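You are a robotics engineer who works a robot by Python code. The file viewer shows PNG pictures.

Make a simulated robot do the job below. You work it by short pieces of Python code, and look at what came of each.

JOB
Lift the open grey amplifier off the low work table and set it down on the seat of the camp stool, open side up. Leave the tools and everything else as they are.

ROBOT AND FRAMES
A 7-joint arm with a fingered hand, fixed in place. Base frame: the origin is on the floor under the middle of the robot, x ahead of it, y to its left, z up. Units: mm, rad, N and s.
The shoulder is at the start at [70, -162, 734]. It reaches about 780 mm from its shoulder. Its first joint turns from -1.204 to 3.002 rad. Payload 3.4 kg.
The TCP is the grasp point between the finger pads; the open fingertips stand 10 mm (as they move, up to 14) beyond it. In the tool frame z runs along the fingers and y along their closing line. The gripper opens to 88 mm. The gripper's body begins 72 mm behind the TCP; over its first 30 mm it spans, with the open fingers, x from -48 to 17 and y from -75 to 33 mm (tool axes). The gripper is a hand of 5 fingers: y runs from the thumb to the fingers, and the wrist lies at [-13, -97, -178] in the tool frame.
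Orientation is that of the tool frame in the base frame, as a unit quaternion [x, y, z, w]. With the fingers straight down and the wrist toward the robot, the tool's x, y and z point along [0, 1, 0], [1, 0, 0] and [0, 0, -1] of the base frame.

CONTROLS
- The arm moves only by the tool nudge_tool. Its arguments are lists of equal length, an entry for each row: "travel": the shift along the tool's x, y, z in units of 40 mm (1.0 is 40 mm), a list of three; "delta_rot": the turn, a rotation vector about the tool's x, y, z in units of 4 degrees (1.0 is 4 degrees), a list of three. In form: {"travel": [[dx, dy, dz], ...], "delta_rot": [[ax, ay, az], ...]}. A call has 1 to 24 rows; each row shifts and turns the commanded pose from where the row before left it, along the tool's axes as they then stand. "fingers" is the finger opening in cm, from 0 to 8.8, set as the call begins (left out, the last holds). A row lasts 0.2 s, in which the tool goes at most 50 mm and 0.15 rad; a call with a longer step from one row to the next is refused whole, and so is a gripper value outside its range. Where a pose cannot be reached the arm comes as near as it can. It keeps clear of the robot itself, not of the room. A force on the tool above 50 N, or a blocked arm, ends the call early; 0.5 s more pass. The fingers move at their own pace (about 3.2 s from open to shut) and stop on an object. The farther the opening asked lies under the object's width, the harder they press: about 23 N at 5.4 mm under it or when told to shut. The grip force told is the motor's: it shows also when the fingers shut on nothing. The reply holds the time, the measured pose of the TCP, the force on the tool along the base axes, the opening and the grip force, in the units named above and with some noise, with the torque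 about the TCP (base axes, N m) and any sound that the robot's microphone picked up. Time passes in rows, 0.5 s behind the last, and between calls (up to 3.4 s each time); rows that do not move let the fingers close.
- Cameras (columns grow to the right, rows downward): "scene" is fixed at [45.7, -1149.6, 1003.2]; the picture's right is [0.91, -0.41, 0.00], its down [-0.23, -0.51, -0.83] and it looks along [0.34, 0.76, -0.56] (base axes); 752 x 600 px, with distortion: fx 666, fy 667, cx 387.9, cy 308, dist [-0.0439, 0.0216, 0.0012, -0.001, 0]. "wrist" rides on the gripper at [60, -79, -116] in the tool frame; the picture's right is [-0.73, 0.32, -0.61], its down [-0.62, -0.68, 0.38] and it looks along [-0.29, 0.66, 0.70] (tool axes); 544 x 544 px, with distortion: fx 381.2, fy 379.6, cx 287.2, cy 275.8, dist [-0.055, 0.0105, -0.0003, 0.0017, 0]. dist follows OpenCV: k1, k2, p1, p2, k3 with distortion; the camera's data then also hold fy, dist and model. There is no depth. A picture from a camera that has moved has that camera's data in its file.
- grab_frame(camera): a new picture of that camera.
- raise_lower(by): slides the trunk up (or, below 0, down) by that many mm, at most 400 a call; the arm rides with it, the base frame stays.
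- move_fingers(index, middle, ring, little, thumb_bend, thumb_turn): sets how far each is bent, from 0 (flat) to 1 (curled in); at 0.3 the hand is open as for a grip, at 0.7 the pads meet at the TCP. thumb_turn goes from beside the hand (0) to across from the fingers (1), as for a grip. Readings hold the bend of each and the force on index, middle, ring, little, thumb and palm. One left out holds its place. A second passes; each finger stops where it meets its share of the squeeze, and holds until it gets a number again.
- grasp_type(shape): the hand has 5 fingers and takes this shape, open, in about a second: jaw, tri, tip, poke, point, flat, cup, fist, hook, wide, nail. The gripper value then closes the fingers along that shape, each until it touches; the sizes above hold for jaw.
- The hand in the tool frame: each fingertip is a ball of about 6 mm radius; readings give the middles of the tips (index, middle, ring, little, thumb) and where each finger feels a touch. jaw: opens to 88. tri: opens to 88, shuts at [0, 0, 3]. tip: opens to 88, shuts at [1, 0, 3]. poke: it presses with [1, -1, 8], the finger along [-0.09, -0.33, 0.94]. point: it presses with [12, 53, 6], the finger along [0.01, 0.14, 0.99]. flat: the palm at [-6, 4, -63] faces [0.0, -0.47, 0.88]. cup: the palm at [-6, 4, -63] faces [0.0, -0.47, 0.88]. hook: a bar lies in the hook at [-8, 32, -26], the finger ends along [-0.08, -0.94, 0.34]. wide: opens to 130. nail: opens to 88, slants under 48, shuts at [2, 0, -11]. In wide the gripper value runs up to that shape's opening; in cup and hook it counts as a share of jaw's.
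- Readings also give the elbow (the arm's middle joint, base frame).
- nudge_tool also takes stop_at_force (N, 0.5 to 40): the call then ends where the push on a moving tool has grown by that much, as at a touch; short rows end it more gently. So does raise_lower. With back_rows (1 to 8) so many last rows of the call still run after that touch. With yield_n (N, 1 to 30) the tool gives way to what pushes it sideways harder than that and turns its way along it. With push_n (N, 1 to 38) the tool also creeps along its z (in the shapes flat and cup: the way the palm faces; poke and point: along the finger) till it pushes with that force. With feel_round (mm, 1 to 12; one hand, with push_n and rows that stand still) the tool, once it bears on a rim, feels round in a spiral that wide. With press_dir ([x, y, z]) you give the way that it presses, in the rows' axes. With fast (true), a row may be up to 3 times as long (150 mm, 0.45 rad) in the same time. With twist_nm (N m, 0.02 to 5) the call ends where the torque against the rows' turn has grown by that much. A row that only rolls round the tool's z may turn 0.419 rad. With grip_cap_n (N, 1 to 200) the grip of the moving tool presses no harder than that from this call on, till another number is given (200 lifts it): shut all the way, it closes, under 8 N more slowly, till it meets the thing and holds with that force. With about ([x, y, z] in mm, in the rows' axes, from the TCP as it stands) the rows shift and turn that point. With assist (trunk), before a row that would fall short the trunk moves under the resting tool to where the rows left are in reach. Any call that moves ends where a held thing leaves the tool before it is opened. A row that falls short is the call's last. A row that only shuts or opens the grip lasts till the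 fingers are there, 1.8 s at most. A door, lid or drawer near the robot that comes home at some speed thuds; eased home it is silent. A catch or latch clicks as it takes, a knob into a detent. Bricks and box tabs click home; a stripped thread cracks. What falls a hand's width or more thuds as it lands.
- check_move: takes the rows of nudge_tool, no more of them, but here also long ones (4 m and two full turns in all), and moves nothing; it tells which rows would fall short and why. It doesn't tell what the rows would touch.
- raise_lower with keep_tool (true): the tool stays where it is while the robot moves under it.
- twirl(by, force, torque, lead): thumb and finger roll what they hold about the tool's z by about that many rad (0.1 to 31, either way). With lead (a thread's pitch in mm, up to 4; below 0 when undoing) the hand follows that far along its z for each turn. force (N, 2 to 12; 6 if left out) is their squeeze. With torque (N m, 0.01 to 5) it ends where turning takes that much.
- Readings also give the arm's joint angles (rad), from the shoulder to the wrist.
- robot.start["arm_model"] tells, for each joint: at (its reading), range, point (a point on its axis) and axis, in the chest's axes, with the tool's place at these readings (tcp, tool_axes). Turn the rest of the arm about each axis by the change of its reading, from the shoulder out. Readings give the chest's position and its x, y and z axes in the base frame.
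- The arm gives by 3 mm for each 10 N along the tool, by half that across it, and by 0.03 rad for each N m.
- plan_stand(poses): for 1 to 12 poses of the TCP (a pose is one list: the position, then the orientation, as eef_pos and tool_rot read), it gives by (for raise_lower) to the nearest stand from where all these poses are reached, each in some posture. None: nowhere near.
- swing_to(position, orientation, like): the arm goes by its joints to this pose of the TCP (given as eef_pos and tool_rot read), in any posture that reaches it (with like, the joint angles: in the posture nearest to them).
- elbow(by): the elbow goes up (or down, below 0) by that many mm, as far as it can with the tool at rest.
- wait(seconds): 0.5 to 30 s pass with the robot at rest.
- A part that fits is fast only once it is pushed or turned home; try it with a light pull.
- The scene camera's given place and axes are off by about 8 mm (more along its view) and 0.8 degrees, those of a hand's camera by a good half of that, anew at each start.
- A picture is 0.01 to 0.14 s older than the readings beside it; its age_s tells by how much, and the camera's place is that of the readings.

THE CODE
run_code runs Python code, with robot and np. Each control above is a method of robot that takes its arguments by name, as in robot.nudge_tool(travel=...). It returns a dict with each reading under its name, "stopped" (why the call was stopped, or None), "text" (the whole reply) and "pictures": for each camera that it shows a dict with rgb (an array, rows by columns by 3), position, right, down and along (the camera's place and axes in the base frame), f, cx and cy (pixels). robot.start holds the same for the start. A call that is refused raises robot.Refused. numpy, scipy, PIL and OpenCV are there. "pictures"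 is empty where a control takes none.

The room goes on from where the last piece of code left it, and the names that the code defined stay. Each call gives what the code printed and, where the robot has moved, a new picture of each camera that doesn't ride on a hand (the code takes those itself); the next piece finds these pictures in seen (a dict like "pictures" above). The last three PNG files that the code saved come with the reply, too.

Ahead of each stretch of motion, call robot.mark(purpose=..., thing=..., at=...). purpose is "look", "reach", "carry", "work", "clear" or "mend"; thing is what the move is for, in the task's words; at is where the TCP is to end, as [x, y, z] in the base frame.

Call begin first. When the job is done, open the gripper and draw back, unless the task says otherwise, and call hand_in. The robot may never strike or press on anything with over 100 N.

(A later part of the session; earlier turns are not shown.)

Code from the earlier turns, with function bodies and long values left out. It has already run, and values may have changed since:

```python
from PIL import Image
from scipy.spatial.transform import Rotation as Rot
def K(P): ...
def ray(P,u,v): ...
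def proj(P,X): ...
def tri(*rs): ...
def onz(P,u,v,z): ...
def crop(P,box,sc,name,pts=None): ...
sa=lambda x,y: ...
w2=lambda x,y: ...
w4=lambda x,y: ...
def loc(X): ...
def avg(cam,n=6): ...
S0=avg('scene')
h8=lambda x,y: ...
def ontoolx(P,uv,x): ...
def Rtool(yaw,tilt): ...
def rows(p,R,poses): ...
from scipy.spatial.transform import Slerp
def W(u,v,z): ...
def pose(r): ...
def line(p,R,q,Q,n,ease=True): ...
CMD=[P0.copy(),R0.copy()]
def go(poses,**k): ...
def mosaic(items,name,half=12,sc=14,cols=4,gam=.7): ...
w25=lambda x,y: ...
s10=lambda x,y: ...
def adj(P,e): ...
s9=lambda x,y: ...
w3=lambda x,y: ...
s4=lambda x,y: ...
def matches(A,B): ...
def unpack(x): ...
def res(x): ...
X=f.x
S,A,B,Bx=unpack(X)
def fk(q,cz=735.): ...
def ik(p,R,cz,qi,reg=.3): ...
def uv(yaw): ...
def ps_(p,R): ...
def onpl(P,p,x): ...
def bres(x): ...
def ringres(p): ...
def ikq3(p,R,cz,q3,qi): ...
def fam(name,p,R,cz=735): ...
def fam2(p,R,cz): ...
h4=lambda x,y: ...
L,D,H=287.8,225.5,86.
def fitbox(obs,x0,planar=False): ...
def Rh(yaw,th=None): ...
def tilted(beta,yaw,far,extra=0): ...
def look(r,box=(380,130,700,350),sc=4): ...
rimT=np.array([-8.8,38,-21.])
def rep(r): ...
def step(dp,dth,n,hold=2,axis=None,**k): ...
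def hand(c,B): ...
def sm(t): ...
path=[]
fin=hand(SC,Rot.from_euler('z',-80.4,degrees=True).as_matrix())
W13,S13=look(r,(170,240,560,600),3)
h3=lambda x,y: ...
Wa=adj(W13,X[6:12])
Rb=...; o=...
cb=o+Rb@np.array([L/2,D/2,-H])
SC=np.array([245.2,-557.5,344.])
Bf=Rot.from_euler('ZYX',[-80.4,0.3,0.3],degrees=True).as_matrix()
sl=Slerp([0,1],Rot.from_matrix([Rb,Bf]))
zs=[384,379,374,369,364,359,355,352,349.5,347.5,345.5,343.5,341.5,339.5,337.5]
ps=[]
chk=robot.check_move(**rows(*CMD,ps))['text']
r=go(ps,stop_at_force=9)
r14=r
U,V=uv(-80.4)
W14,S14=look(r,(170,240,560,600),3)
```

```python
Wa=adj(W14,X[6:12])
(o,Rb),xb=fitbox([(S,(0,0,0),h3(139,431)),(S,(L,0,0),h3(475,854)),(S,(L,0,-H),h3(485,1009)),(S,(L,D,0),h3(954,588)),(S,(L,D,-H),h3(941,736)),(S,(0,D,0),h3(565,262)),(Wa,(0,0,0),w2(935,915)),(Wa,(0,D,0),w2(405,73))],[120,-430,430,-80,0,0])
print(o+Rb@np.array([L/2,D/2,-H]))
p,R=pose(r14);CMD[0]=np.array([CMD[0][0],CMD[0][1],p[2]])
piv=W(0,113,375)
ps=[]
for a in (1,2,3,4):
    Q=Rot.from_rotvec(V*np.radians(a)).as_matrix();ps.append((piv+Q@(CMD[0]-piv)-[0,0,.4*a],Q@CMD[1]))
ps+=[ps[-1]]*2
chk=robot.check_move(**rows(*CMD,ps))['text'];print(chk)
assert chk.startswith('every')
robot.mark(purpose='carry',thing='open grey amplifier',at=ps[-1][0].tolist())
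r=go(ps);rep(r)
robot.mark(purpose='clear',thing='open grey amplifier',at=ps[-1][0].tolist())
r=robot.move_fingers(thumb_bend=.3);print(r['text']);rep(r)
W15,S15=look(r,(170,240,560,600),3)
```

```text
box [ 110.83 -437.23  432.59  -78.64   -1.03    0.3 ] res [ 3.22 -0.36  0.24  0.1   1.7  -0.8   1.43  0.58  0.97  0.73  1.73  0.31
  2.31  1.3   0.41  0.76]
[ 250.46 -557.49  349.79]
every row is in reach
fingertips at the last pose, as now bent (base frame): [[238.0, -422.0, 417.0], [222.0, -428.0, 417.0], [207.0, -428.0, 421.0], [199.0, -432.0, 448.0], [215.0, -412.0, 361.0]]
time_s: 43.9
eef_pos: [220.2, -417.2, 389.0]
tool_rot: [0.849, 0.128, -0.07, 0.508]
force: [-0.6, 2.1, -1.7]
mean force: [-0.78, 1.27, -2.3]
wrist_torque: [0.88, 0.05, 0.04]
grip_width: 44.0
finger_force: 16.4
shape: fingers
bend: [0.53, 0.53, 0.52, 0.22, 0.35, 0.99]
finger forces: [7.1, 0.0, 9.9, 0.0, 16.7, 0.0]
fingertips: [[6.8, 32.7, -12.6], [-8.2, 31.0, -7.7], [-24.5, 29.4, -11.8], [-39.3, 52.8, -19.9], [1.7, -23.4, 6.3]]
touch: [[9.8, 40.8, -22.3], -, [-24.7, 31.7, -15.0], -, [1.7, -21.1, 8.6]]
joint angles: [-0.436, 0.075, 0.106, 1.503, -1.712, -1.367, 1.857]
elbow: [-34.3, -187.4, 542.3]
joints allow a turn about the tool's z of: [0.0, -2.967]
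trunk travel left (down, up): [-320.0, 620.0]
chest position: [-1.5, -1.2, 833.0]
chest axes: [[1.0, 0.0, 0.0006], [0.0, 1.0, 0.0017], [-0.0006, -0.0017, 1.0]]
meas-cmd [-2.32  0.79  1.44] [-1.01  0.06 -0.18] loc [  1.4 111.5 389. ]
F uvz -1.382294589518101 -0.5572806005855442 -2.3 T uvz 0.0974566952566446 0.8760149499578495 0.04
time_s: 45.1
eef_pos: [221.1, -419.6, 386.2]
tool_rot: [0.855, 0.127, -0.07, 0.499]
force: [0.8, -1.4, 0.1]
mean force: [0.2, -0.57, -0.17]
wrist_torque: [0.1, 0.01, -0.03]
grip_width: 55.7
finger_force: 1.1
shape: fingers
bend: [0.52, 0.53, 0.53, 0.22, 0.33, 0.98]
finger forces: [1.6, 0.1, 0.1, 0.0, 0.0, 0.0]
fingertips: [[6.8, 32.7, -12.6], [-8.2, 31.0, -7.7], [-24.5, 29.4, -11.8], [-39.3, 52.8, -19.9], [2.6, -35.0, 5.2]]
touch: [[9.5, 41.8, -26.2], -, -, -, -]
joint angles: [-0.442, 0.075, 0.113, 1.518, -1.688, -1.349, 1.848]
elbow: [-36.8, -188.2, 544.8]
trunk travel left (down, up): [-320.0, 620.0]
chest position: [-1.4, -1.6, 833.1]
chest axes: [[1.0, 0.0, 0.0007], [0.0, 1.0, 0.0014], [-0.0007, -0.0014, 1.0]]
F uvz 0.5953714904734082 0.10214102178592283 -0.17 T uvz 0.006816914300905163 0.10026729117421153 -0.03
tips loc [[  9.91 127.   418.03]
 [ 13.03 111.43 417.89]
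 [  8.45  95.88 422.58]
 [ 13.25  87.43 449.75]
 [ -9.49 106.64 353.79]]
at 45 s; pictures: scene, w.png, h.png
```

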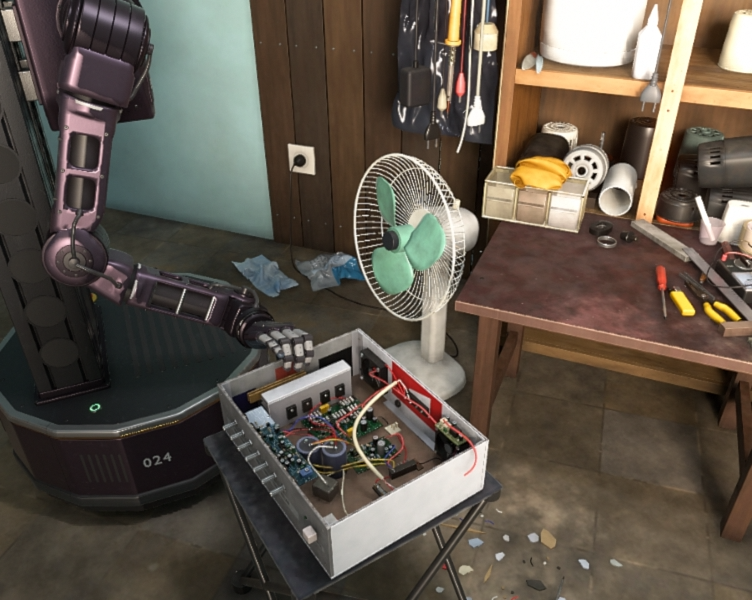

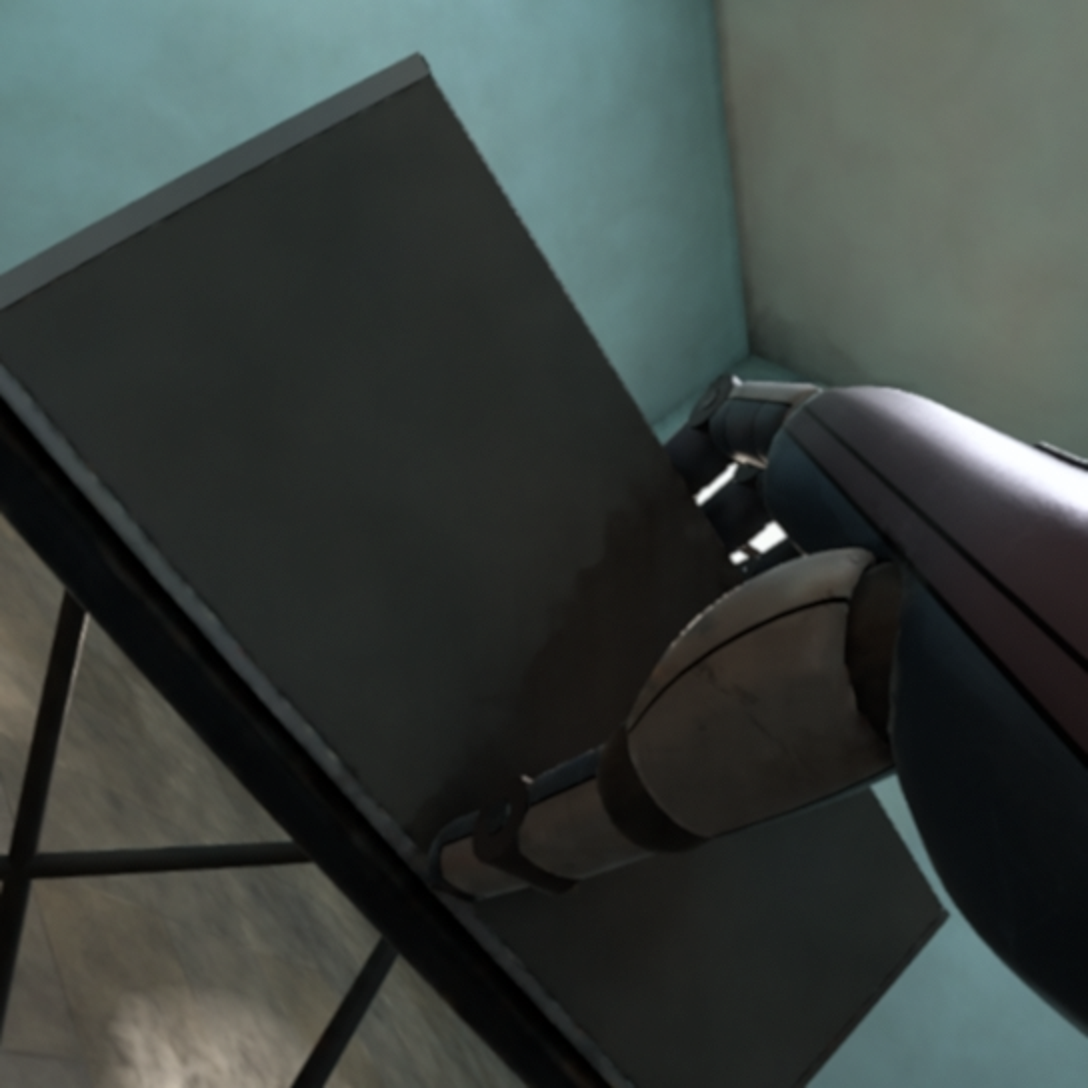

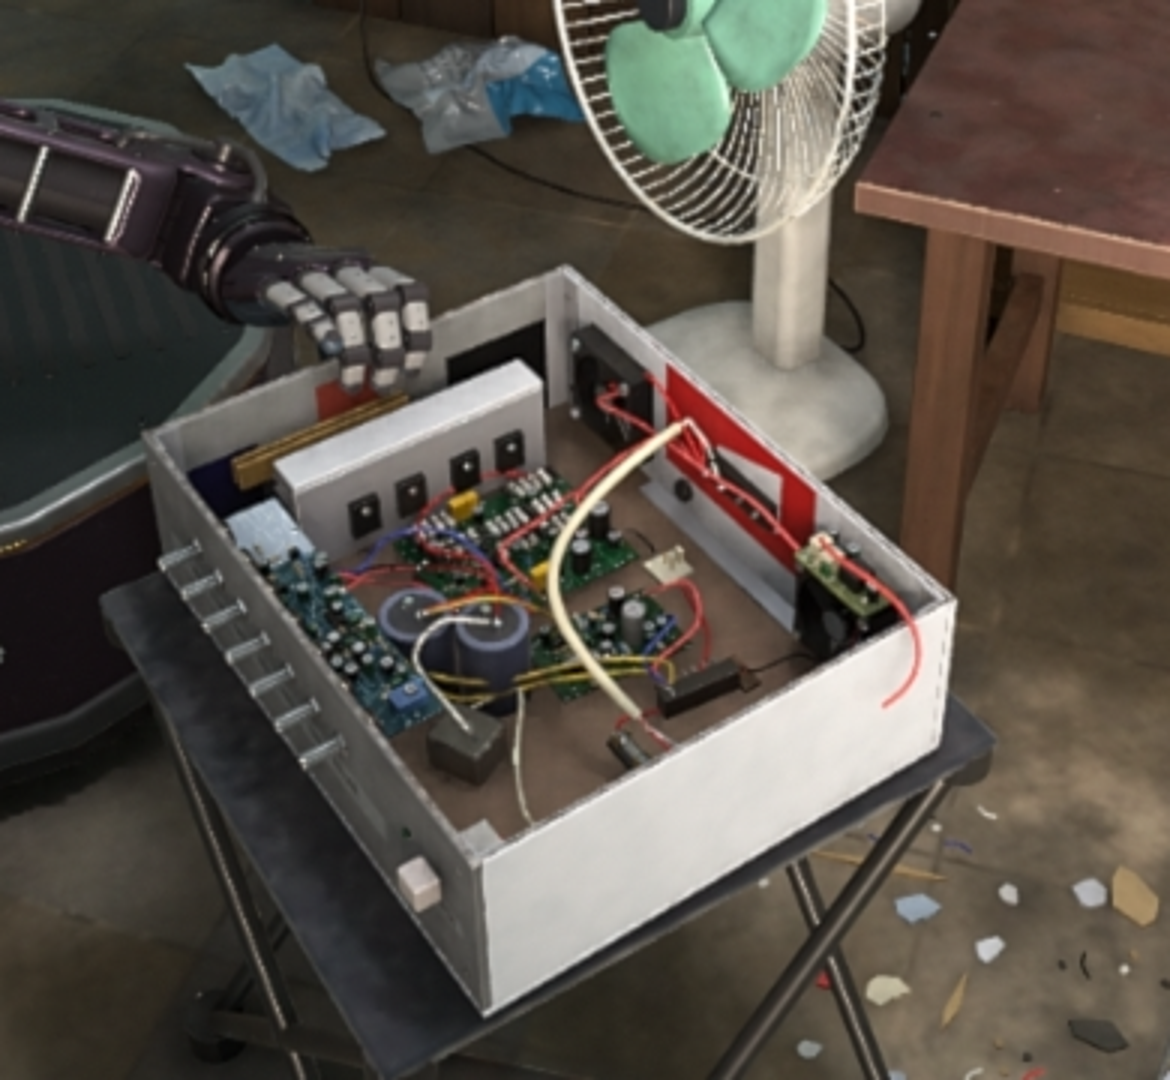

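```python
c=CMD[0]+CMD[1]@rimT
def rp(dp,a,yaw=0):
    Q=Rot.from_euler('z',yaw,degrees=True).as_matrix()@Rot.from_rotvec(V*np.radians(a)).as_matrix()@CMD[1];return (c+dp[0]*U+dp[1]*V+[0,0,dp[2]]-Q@rimT,Q)
ps=[rp((2,0,5),1),rp((3,0,14),2),rp((3,0,28),2),rp((-2,5,48),2,1),rp((-10,16,72),2,4),rp((-20,33,98),2,8),rp((-29,52,122),2,12),rp((-36,68,142),2,16),rp((-40,78,155),2,19),rp((-42,82,160),2,20)]
chk=robot.check_move(**rows(*CMD,ps))['text'];print(chk)
assert chk.startswith('every')
robot.mark(purpose='clear',thing='open grey amplifier',at=ps[-1][0].tolist())
r=go(ps)
r=robot.grasp_type(shape='jaw');print(r['text'])
SF=avg('scene')
crop(SF,(0,0,752,600),2,'s.png')
d=np.abs(SF['rgb'].astype(int)-S0['rgb']).max(2)
Image.fromarray(np.clip(d*3,0,255).astype(np.uint8)).resize((1128,900)).save('d.png')
```

```text
every row is in reach
fingertips at the last pose, as now bent (base frame): [[311.0, -362.0, 577.0], [299.0, -373.0, 576.0], [285.0, -377.0, 581.0], [279.0, -385.0, 608.0], [283.0, -353.0, 513.0]]
time_s: 48.4
eef_pos: [294.8, -362.3, 544.7]
tool_rot: [0.827, 0.279, 0.015, 0.489]
force: [-0.1, 0.5, -0.3]
wrist_torque: [-0.01, 0.02, -0.02]
grip_width: 69.2
finger_force: 0.1
shape: fingers
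bend: [0.53, 0.53, 0.53, 0.22, 0.36, 0.97]
finger forces: [0.0, 0.0, 0.0, 0.0, 0.0, 0.1]
fingertips: [[7.3, 31.7, -12.6], [-8.2, 31.0, -7.7], [-24.5, 29.4, -11.8], [-39.3, 52.8, -19.9], [0.1, -49.6, 0.5]]
joint angles: [-0.579, 0.187, -0.009, 2.258, -1.459, -1.159, 1.243]
elbow: [-73.0, -220.8, 562.5]
joints allow a turn about the tool's z of: [0.349, -1.047]
trunk travel left (down, up): [-320.0, 620.0]
chest position: [-1.5, -1.6, 833.1]
chest axes: [[1.0, 0.0, 0.0007], [0.0, 1.0, 0.0014], [-0.0007, -0.0014, 1.0]]
meas-cmd [-0.71  0.1  -2.92] [ 0.16  0.27 -0.21] loc [-40.29 194.21 544.7 ]
time_s: 49.3
eef_pos: [294.9, -362.2, 544.5]
tool_rot: [0.827, 0.279, 0.015, 0.489]
force: [0.0, 1.2, -0.3]
wrist_torque: [0.01, -0.01, 0.01]
grip_width: 78.3
finger_force: 0.0
shape: jaw
bend: [0.32, 0.31, 0.33, 0.28, 0.36, 0.98]
finger forces: [0.0, 0.1, 0.0, 0.0, 0.0, 0.1]
fingertips: [[5.3, 48.2, 3.5], [-9.1, 49.3, 2.8], [-22.9, 47.2, -0.5], [-35.2, 48.6, -17.5], [0.1, -49.6, 0.5]]
joint angles: [-0.579, 0.185, -0.009, 2.258, -1.459, -1.159, 1.243]
elbow: [-70.2, -217.3, 563.9]
trunk travel left (down, up): [-320.0, 620.0]
chest position: [-1.5, -1.6, 833.1]
chest axes: [[1.0, 0.0, 0.0007], [0.0, 1.0, 0.0014], [-0.0007, -0.0014, 1.0]]
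at 53 s; pictures: scene, s.png, d.png
```

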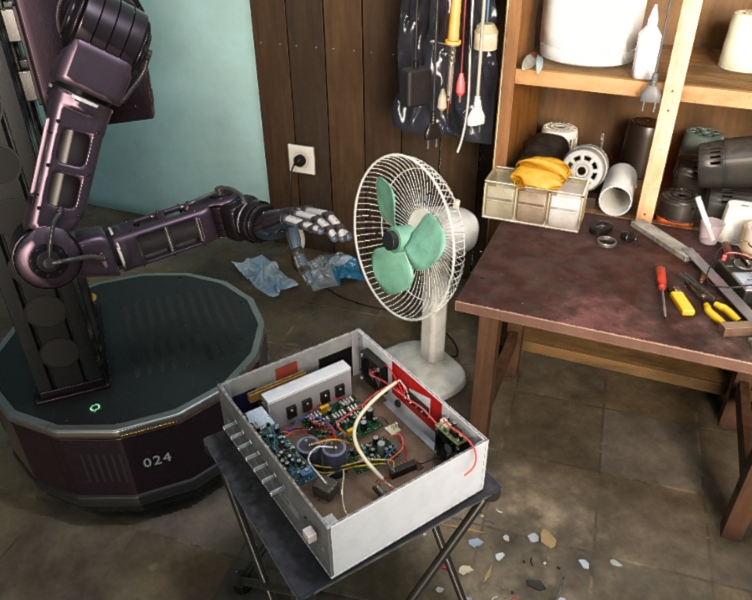

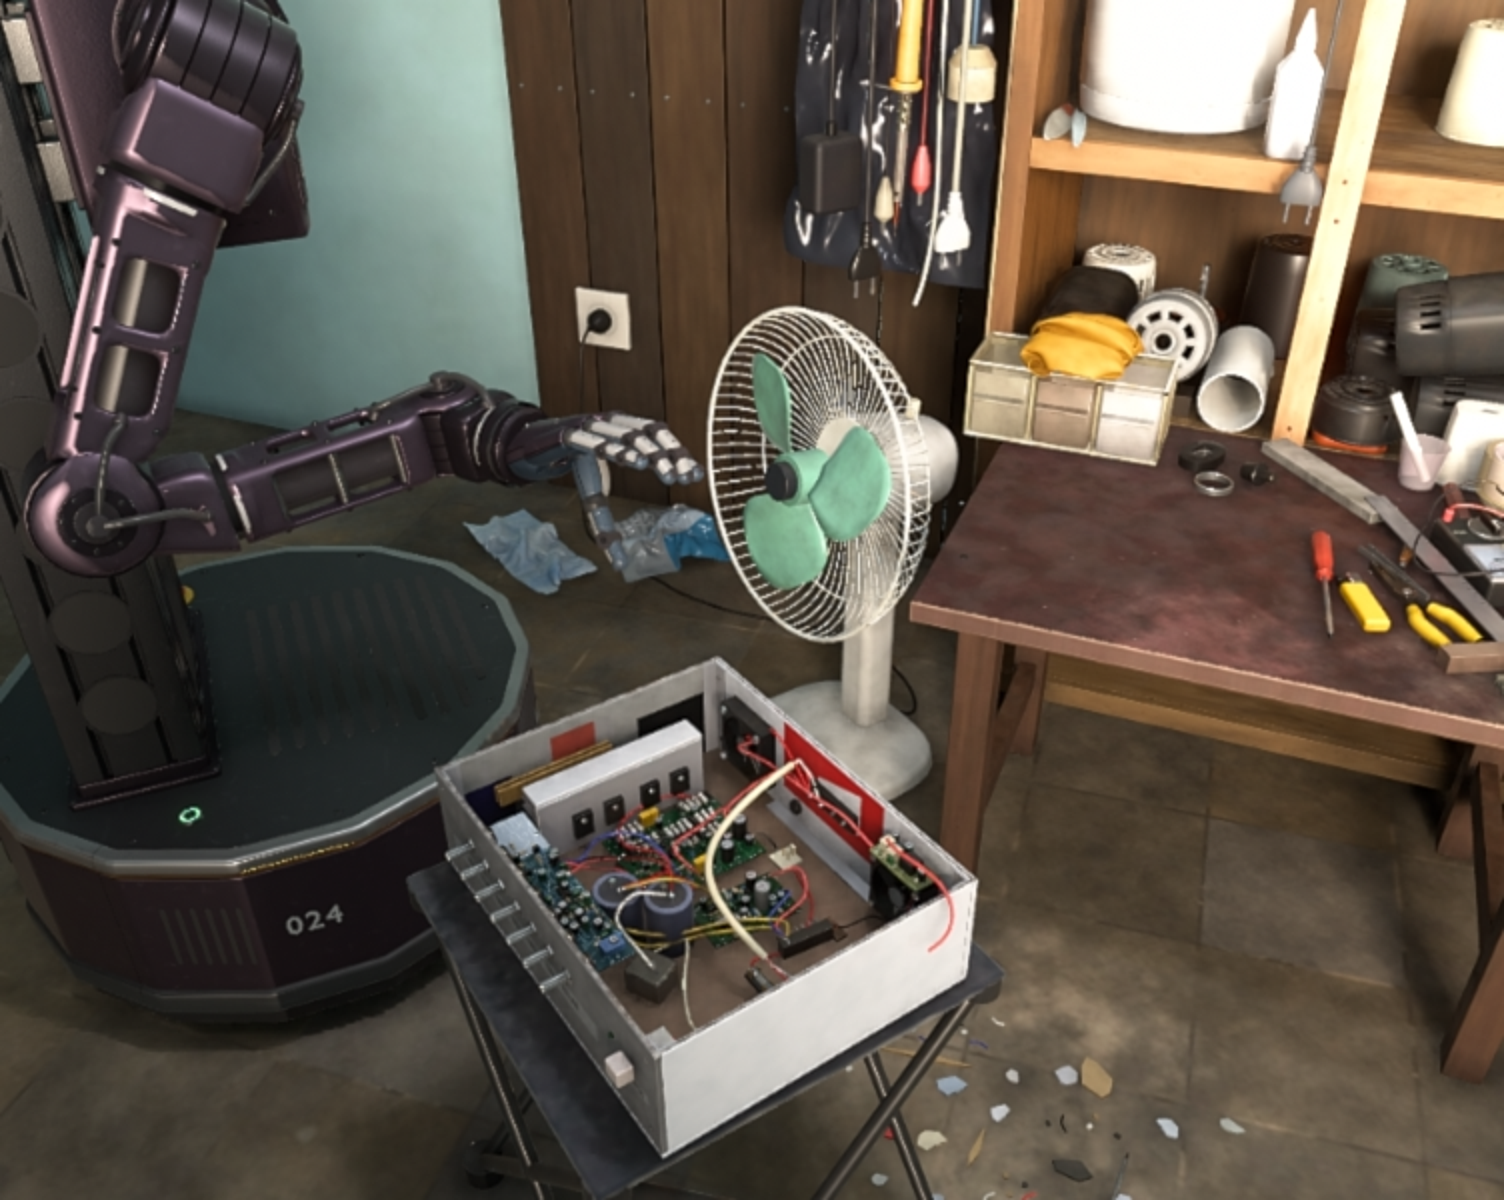

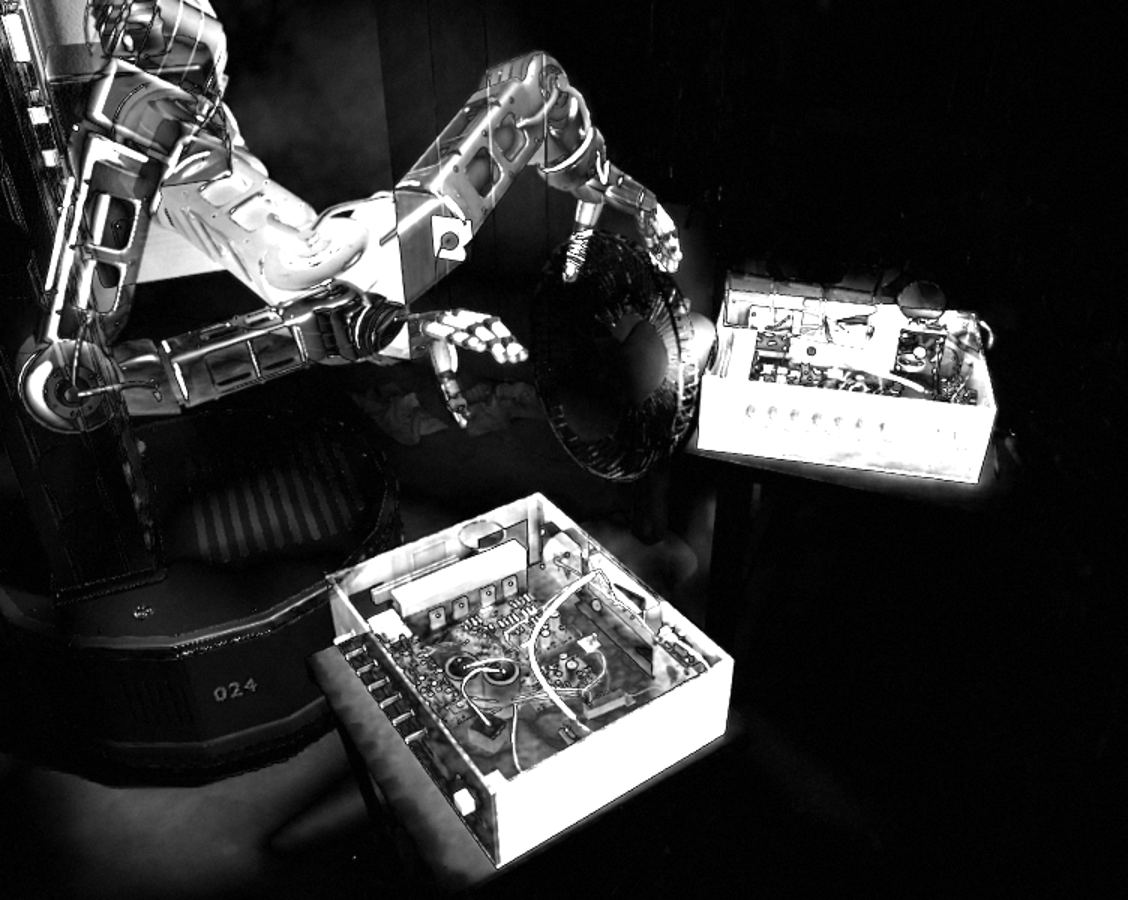

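Request:
hand_in()

```text
Handed in.
```

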